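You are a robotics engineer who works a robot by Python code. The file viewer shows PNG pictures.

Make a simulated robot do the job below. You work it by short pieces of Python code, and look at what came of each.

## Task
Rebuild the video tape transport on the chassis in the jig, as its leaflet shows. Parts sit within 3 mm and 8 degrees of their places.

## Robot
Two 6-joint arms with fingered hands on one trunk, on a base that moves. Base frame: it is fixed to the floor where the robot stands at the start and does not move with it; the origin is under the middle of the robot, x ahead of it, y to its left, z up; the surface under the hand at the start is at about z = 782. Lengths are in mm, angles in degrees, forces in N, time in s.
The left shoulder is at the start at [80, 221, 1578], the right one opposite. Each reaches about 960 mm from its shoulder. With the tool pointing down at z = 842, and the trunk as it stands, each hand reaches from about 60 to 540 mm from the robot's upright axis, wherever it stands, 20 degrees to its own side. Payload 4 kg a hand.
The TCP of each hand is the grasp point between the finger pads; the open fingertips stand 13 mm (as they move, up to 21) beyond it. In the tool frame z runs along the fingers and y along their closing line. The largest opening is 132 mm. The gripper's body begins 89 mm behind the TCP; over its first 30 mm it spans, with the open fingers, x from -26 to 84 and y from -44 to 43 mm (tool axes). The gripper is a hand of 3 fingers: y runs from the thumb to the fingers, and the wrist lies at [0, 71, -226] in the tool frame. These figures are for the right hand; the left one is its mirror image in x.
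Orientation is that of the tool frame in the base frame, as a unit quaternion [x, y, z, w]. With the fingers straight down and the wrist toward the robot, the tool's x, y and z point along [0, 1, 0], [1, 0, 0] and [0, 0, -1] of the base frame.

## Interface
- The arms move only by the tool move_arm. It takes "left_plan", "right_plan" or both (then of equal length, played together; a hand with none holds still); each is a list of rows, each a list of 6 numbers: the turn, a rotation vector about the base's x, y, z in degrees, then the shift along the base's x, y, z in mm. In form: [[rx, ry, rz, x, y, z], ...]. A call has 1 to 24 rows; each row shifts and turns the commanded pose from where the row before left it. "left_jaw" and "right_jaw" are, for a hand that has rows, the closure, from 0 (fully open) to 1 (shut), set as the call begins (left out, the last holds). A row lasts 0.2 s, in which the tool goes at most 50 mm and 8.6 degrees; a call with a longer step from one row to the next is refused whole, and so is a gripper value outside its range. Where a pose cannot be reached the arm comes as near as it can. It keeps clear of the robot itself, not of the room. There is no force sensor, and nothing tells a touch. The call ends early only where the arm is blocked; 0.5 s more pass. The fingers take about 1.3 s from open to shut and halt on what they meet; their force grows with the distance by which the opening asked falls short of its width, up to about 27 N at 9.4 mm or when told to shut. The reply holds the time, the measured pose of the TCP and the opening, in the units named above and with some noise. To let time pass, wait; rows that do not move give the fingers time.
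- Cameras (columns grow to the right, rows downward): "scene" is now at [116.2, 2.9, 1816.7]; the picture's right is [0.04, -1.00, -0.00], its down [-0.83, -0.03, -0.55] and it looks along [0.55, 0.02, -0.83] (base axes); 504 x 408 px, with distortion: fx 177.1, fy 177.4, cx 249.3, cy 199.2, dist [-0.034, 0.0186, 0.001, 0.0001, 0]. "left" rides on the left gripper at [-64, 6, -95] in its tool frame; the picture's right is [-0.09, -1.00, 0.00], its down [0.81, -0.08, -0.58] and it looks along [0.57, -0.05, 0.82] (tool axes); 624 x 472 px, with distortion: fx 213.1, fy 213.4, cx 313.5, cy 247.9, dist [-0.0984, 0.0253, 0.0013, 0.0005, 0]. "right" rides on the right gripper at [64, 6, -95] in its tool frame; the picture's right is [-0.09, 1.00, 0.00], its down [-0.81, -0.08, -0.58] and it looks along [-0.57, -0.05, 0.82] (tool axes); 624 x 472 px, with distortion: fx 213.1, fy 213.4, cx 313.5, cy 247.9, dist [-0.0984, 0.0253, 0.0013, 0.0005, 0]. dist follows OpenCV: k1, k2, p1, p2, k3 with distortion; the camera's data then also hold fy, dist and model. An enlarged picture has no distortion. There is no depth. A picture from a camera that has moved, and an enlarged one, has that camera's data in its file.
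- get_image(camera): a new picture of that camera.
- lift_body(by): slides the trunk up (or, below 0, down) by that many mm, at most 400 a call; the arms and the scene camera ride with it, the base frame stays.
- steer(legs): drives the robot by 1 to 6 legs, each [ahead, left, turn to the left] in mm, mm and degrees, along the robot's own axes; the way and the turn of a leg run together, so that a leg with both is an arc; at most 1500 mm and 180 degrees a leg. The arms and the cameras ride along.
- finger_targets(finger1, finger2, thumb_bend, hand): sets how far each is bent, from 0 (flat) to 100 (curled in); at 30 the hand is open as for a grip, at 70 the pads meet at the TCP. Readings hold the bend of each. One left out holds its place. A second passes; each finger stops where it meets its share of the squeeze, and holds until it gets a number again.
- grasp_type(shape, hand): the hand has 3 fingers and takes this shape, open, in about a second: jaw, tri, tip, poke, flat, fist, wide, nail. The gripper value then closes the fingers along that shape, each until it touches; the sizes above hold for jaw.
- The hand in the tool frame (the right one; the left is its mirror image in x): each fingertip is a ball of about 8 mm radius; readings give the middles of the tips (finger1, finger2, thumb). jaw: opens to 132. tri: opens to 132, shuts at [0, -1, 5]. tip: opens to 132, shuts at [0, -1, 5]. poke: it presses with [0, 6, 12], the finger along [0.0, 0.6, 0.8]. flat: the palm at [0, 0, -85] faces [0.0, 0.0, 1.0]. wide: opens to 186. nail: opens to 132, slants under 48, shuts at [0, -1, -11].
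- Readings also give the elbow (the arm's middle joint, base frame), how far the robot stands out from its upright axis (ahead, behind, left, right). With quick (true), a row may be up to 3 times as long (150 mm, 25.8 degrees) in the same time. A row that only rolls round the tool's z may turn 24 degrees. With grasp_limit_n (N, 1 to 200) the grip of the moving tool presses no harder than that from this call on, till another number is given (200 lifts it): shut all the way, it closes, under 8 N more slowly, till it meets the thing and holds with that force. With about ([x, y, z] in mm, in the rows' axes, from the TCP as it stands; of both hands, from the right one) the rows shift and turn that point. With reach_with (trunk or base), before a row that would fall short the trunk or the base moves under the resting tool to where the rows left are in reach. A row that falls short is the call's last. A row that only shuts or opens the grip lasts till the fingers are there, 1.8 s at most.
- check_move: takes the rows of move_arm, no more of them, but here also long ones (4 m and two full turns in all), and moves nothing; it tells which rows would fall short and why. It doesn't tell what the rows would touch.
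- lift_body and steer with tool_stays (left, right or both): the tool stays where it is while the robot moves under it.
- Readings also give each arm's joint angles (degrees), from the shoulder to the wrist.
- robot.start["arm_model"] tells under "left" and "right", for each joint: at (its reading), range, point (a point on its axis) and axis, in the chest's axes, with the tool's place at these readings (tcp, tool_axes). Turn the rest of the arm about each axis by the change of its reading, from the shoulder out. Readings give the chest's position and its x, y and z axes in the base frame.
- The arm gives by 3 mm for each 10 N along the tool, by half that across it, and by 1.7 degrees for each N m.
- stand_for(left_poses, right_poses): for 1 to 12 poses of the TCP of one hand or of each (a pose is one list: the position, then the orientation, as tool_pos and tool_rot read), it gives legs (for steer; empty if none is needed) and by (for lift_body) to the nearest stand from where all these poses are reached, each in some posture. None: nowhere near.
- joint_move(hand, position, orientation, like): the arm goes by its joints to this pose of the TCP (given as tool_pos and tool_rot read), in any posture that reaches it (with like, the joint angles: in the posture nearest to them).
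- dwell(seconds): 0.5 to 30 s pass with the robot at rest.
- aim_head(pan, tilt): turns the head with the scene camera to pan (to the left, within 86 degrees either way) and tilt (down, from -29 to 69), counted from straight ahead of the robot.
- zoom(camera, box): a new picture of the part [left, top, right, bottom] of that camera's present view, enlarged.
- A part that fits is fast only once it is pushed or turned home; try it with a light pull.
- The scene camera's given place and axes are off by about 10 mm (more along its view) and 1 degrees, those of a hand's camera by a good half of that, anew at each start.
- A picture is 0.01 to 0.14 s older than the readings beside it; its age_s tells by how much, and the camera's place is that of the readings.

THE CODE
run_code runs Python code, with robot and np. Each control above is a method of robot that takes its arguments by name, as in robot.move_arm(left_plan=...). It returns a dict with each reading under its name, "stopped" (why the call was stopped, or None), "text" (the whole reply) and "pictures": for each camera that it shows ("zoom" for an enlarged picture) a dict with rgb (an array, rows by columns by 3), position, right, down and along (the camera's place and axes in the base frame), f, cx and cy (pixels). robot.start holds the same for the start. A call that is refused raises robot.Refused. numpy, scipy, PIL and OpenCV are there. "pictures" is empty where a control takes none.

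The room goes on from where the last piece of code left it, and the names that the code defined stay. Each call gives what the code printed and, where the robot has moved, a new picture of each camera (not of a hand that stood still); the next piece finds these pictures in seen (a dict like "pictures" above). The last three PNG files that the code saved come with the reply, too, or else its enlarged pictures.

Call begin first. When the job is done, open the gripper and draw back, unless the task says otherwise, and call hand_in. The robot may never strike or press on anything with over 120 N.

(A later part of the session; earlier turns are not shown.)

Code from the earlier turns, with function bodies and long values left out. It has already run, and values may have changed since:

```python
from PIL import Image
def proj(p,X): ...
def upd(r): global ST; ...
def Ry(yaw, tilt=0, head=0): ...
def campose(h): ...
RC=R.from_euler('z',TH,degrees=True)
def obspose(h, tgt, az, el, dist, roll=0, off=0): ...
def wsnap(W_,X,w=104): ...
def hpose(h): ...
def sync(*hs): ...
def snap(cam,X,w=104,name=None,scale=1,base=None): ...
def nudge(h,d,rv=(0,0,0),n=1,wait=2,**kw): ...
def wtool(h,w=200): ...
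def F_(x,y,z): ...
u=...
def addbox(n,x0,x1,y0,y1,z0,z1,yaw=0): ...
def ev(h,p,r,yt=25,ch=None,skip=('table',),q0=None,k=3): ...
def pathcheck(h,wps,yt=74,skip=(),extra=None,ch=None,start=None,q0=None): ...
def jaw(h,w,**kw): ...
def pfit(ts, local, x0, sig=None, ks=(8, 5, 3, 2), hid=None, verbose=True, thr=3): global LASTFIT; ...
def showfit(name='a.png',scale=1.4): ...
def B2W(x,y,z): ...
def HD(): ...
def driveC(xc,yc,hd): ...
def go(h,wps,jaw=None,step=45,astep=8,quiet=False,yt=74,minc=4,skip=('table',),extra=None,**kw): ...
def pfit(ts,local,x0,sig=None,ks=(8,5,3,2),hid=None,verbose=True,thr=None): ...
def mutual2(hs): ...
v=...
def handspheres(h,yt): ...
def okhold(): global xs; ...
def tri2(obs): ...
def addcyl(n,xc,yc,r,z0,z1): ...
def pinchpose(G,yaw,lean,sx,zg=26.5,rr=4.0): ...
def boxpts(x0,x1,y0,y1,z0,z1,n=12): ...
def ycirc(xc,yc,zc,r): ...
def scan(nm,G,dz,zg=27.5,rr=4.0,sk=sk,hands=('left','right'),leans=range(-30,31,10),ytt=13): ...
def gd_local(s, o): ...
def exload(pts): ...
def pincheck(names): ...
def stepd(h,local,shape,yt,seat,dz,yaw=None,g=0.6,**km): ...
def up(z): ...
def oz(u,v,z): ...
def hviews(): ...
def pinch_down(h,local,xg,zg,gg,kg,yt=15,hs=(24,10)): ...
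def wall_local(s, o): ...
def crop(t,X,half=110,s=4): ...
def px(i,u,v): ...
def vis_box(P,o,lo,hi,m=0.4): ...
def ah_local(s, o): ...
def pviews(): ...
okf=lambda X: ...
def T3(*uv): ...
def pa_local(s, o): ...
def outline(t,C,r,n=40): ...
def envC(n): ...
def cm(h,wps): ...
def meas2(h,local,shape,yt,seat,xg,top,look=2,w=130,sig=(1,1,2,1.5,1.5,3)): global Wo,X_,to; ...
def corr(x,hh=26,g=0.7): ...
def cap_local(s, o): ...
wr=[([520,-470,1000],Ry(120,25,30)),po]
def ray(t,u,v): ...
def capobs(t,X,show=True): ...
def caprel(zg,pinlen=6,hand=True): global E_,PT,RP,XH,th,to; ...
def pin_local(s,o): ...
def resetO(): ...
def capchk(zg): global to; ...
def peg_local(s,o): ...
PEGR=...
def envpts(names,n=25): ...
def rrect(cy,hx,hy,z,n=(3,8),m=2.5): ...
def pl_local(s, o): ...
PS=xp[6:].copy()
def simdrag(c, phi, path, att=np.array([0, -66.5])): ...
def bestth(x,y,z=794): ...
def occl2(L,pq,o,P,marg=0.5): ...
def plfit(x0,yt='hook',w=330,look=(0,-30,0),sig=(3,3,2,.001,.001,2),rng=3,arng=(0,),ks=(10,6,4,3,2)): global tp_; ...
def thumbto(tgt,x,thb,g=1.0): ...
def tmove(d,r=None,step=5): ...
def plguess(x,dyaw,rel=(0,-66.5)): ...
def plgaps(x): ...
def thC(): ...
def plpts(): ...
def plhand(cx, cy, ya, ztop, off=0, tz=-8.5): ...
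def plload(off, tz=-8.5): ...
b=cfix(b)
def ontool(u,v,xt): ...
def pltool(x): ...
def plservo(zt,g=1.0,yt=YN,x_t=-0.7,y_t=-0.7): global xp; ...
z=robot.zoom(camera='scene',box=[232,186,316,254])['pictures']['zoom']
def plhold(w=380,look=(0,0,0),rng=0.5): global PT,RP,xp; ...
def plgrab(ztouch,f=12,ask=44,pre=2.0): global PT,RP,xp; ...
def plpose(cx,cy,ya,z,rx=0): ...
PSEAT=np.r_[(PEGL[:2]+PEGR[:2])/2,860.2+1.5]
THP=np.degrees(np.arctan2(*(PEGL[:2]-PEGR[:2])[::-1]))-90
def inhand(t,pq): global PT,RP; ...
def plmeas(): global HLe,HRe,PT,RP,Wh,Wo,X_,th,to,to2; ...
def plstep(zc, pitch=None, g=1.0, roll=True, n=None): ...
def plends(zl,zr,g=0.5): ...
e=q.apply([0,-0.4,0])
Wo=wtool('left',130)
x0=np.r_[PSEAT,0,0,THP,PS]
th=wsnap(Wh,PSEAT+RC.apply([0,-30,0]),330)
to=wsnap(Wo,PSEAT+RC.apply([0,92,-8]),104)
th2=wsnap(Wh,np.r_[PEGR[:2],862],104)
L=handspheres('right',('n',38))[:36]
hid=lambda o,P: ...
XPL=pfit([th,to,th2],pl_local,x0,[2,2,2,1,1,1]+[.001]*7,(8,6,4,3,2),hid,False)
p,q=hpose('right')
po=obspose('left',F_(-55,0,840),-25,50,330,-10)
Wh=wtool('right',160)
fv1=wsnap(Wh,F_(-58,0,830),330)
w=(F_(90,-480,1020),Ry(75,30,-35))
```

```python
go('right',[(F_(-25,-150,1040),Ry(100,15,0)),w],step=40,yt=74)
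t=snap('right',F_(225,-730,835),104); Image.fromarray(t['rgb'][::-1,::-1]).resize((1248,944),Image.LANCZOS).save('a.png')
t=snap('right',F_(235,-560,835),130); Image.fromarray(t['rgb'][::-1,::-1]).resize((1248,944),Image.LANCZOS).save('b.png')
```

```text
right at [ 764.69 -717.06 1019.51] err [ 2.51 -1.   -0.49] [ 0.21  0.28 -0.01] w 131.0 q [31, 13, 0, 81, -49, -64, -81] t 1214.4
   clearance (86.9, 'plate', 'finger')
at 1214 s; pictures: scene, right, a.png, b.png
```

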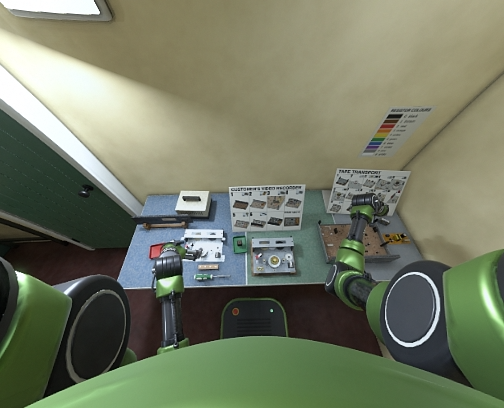

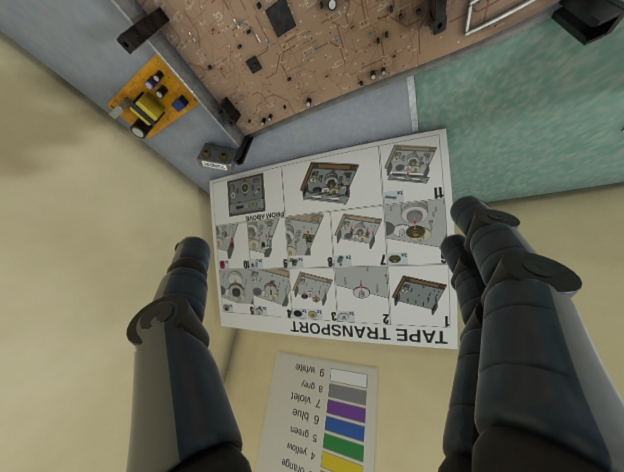

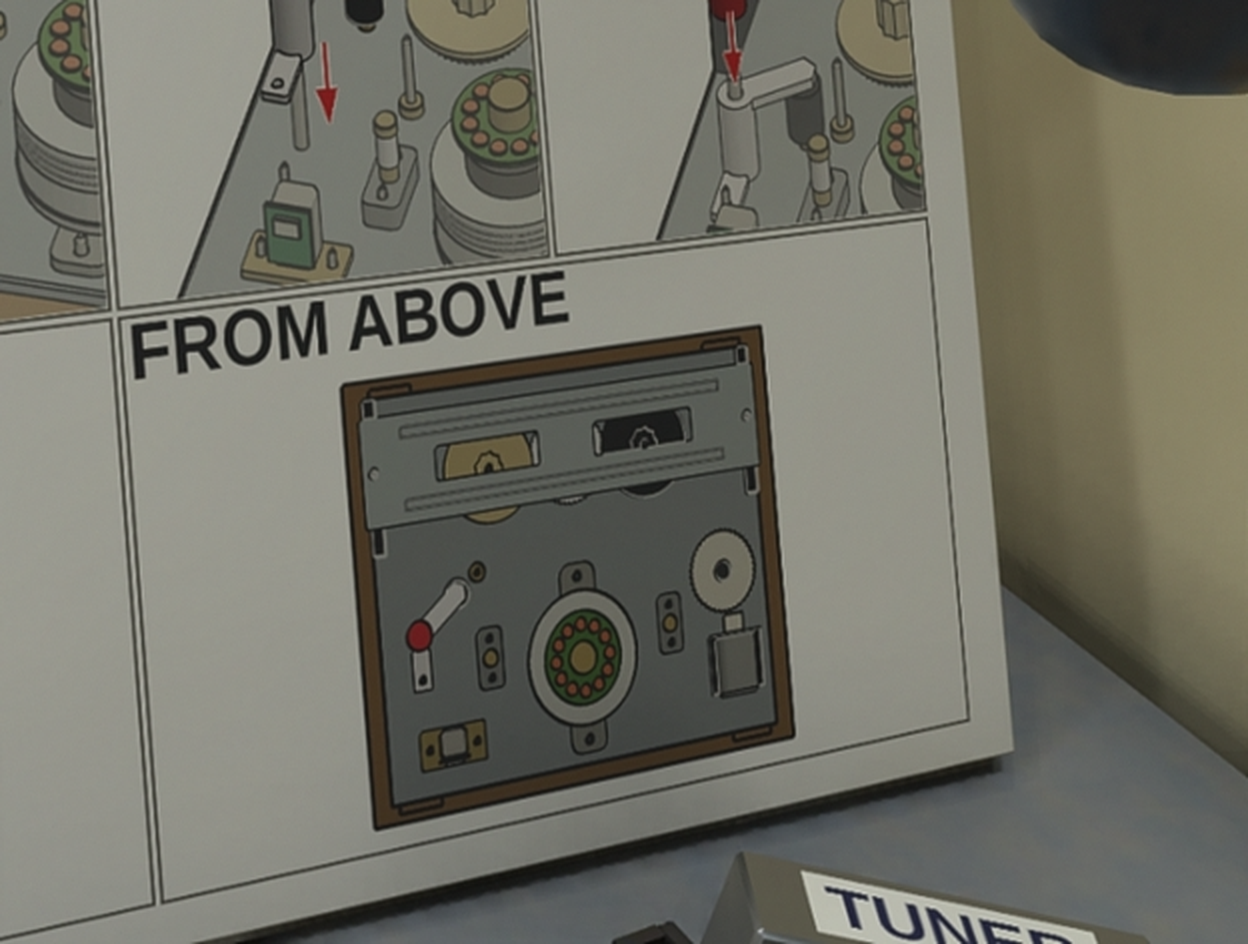

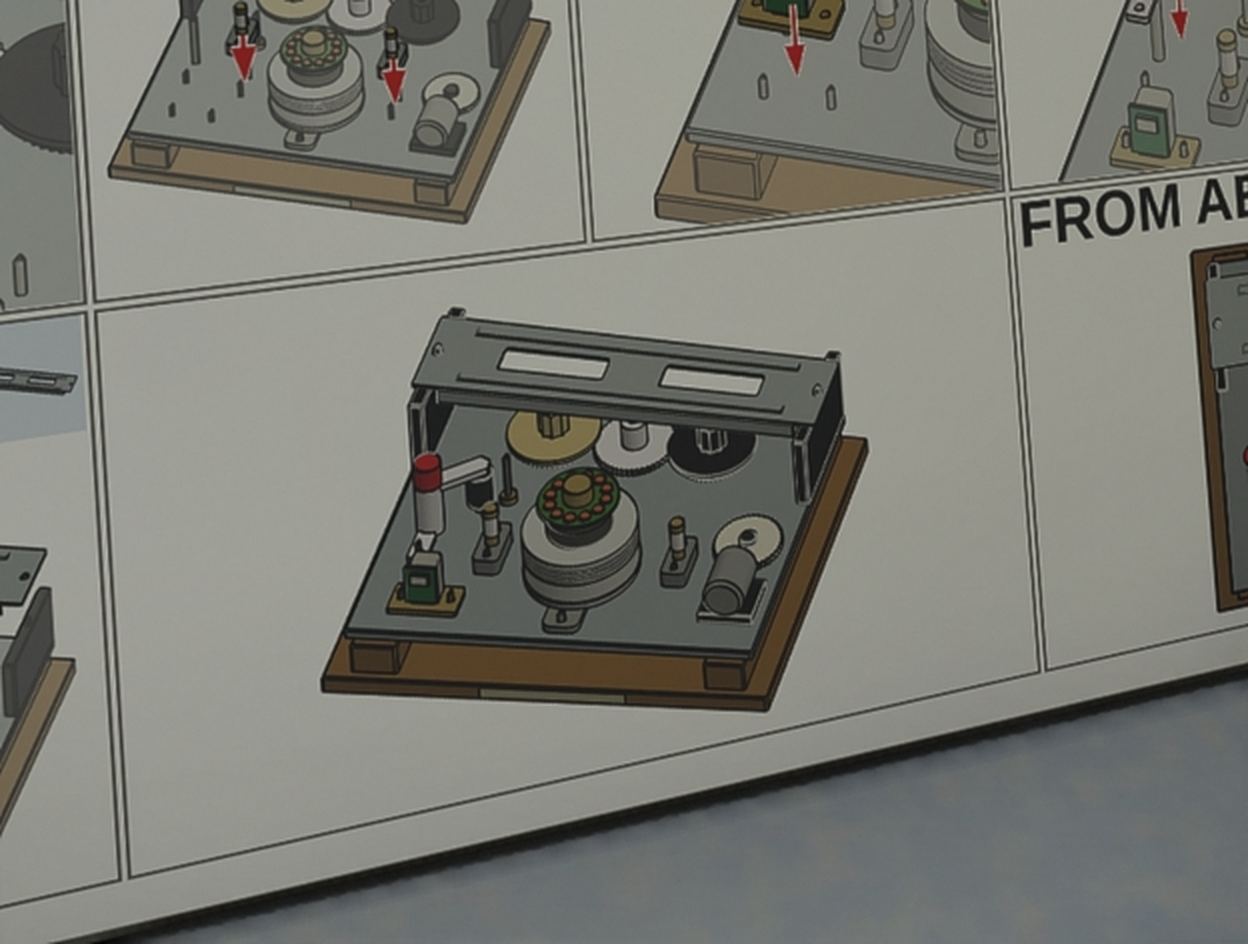

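```python
best=None
for az in (10,20,30):
    for el in (14,20):
        po=obspose('right',F_(-55,0,838),az,el,320,10); e=ev('right',*po,74,k=1); print(az,el,e)
po=obspose('right',F_(-55,0,838),20,16,320,10)
wr=[(B2W(400,-280,1040),Ry(110,25,10)),po]; print(pathcheck('right',wr,74,()),cm('right',wr),mutual2([('left',*hpose('left'),48),('right',*po,74)]))
```

```text
10 14 ([-107, -32, 0, 99, -26, -110, 27], [(99.7, 'jig', 'finger')])
10 20 ([-95, -35, 0, 106, -29, -108, 13], [(108.7, 'jig', 'finger')])
20 14 None
20 20 ([-98, -43, 0, 109, -32, -100, 10], [(96.6, 'jig', 'finger')])
30 14 None
30 20 ([-83, -50, 0, 110, -44, -82, -3], [(86.7, 'jig', 'finger')])
Traceback (most recent call last):
  File "code360", line 6, in <module>
    wr=[(B2W(400,-280,1040),Ry(110,25,10)),po]; print(pathcheck('right',wr,74,()),cm('right',wr),mutual2([('left',*hpose('left'),48),('right',*po,74)]))
                                                                                                 ~~~~~~~^^^^^^^^^^^^^^^^^^^^^^^^^^^^^^^^^^^^^^^^^^^^^^^
  File "code139", line 13, in mutual2
    q=ik(h,p,r,None,q0=ST[h+'_joint angles'])[0]
      ~~~~~~~~~~~~~~~~~~~~~~~~~~~~~~~~~~~~~~~^^^
IndexError: list index out of range
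at 1214 s; pictures: scene
```

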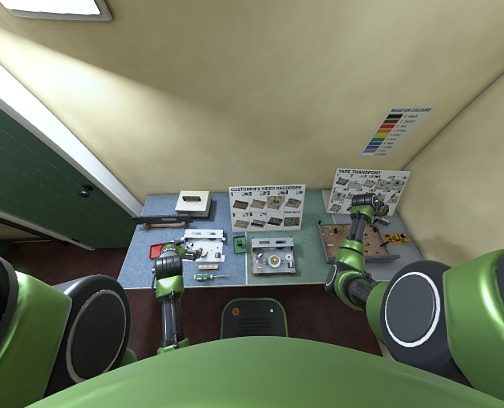

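```python
go('right',[(B2W(400,-280,1050),Ry(110,25,10))],step=40,yt=74)
driveC(-570,110,0); sync()
po=obspose('right',F_(-55,0,838),10,20,320,10); print(ev('right',*po,74,k=1),pathcheck('right',[po],74,()),cm('right',[po]),mutual2([('left',*hpose('left'),48),('right',*po,74)]))
```

```text
right at [ 602.63 -405.21 1050.94] err [2.77 1.2  0.94] [-0.23  0.15 -0.15] w 131.0 q [-1, -27, 0, 128, -39, -70, -92] t 1217.0
   clearance (161.9, 'vcrpost', 'finger')
base [66.6, -173.0, 3.8] t 1219.1 L [ 424.83  123.56 1040.  ] R [ 487.8  -422.96 1050.28]
([-53, -29, 0, 104, -46, -85, -21], [(108.7, 'jig', 'finger')]) [((108.7, 'jig', 'finger'), 21)] every row is in reach
right fingertips at the last pose, as now bent (base frame): [[368.0, -203.0, 906.0], [388.0, -201.0, 920.0], [405.0, -348.0, 898.0]] 259.7406094919353
at 1219 s; pictures: scene, right, left
```

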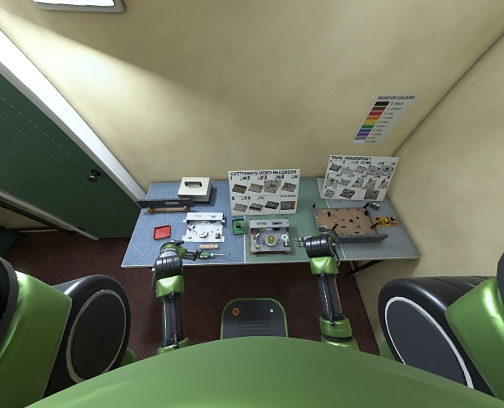

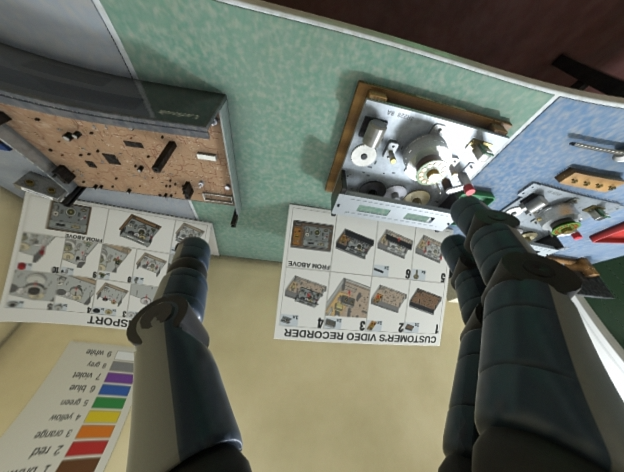

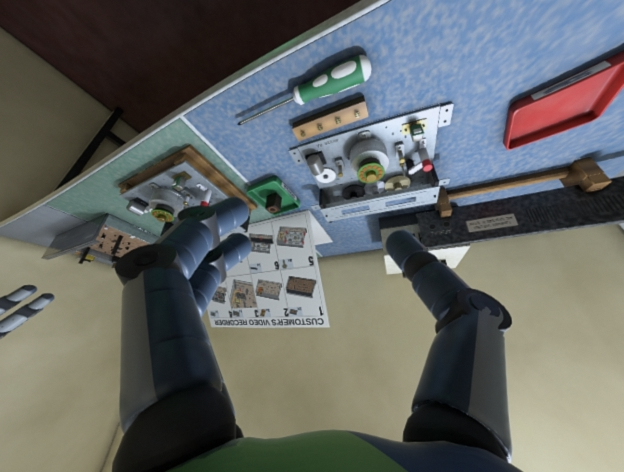

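```python
go('right',[po],step=35,yt=74,skip=())
Wh=wtool('right',130); print(Wh['n'])
fv2=wsnap(Wh,F_(-55,0,842),190); Image.fromarray(fv2['rgb'][::-1,::-1]).resize((1500,1135),Image.LANCZOS).save('a.png')
fv3=wsnap(Wh,F_(-80,50,838),104); Image.fromarray(fv3['rgb'][::-1,::-1]).resize((1248,944),Image.LANCZOS).save('b.png')
go('right',[(B2W(380,-280,1050),Ry(110,25,10))],step=35,yt=74)
jaw('left',132,grasp_limit_n=200); jaw('right',132)
z=robot.zoom(camera='scene',box=[120,160,420,290])['pictures']['zoom']; Image.fromarray(z['rgb']).resize((z['rgb'].shape[1]*2,z['rgb'].shape[0]*2),Image.LANCZOS).save('c.png')
```

```text
right at [ 388.23 -275.02  909.06] err [-2.12 -0.41 -0.39] [-0.36 -0.28 -0.24] w 131.0 q [-55, -30, 0, 104, -46, -86, -19] t 1221.2
   clearance (108.7, 'jig', 'finger')
7
right at [ 463.67 -426.24 1051.6 ] err [-0.55  1.06  1.6 ] [ 0.15 -0.1   0.38] w 131.0 q [0, -31, 0, 130, -39, -67, -93] t 1223.1
   clearance (113.2, 'jig', 'finger')
ask 132 w 131.8 [[-11.5, 73.4, 6.0], [11.8, 73.6, 5.3], [-0.2, -75.8, 3.5]]
ask 132 w 131.0 [[11.2, 74.3, 4.9], [-12.7, 74.5, 5.7], [-0.1, -74.6, 4.4]]
at 1225 s; pictures: scene, right, left, a.png, b.png, c.png
```

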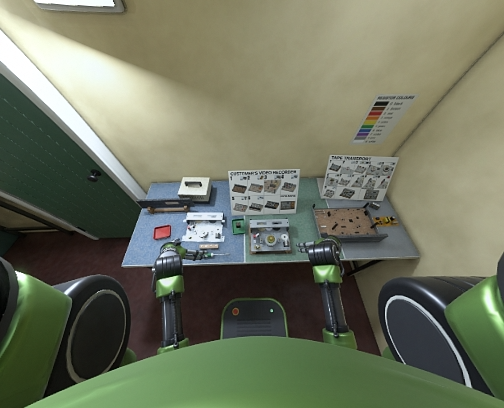

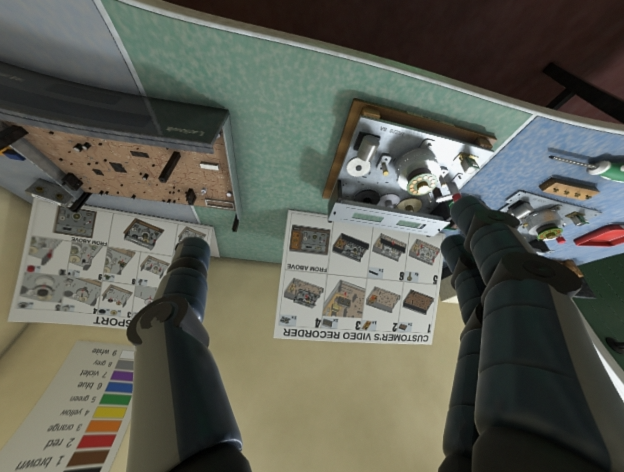

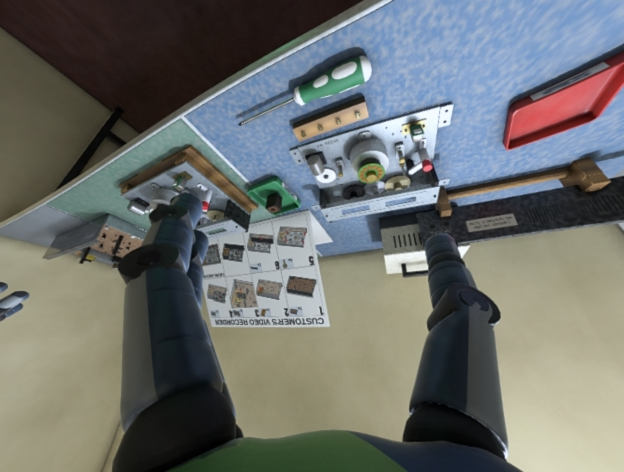

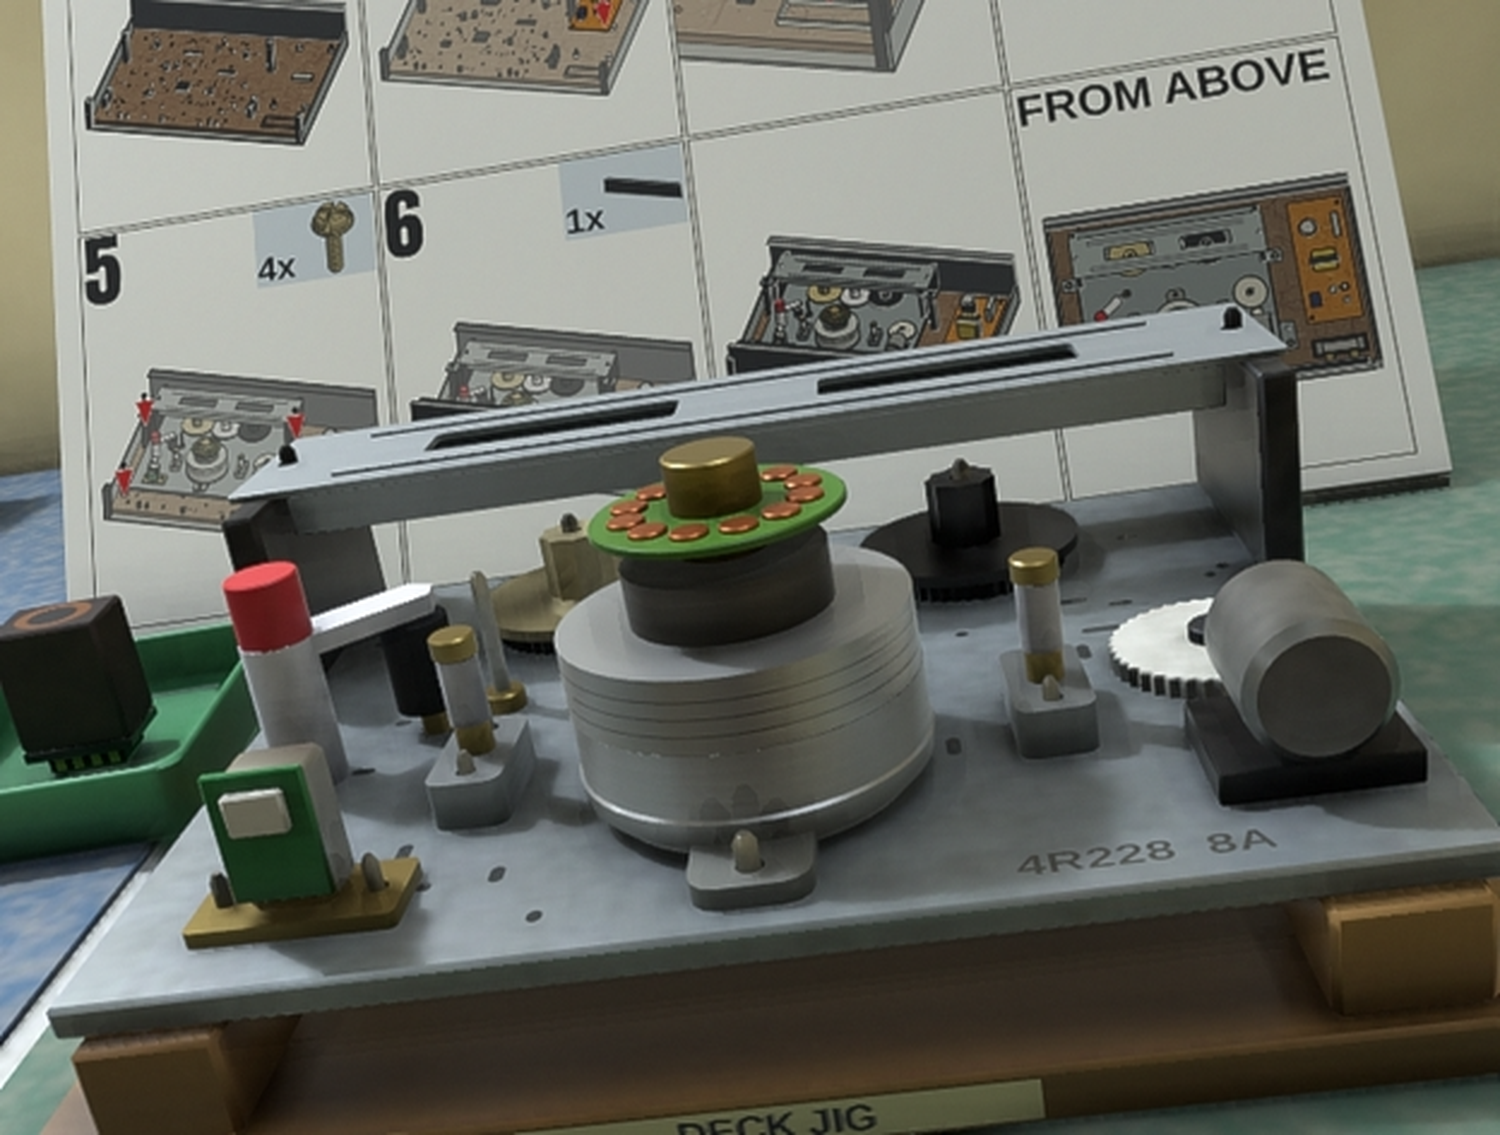

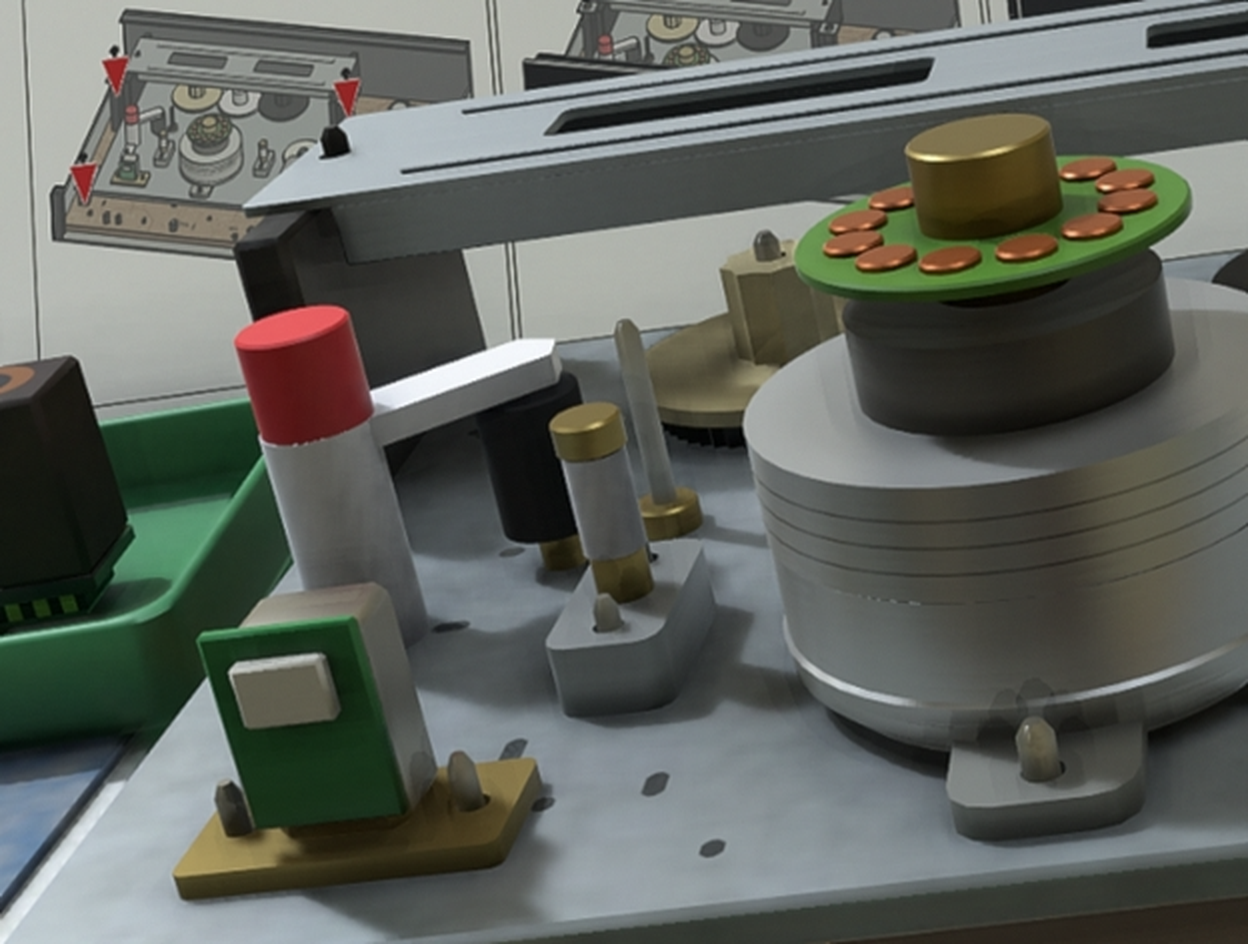

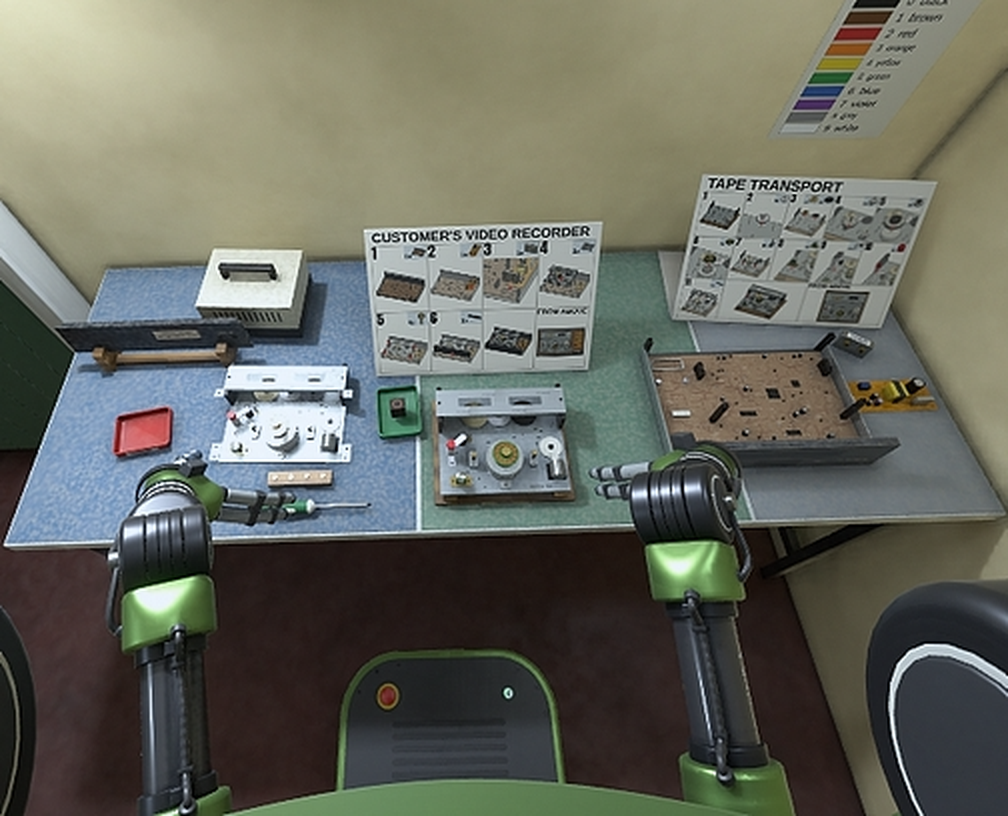

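Request:
hand_in()

```text
Handed in.
```

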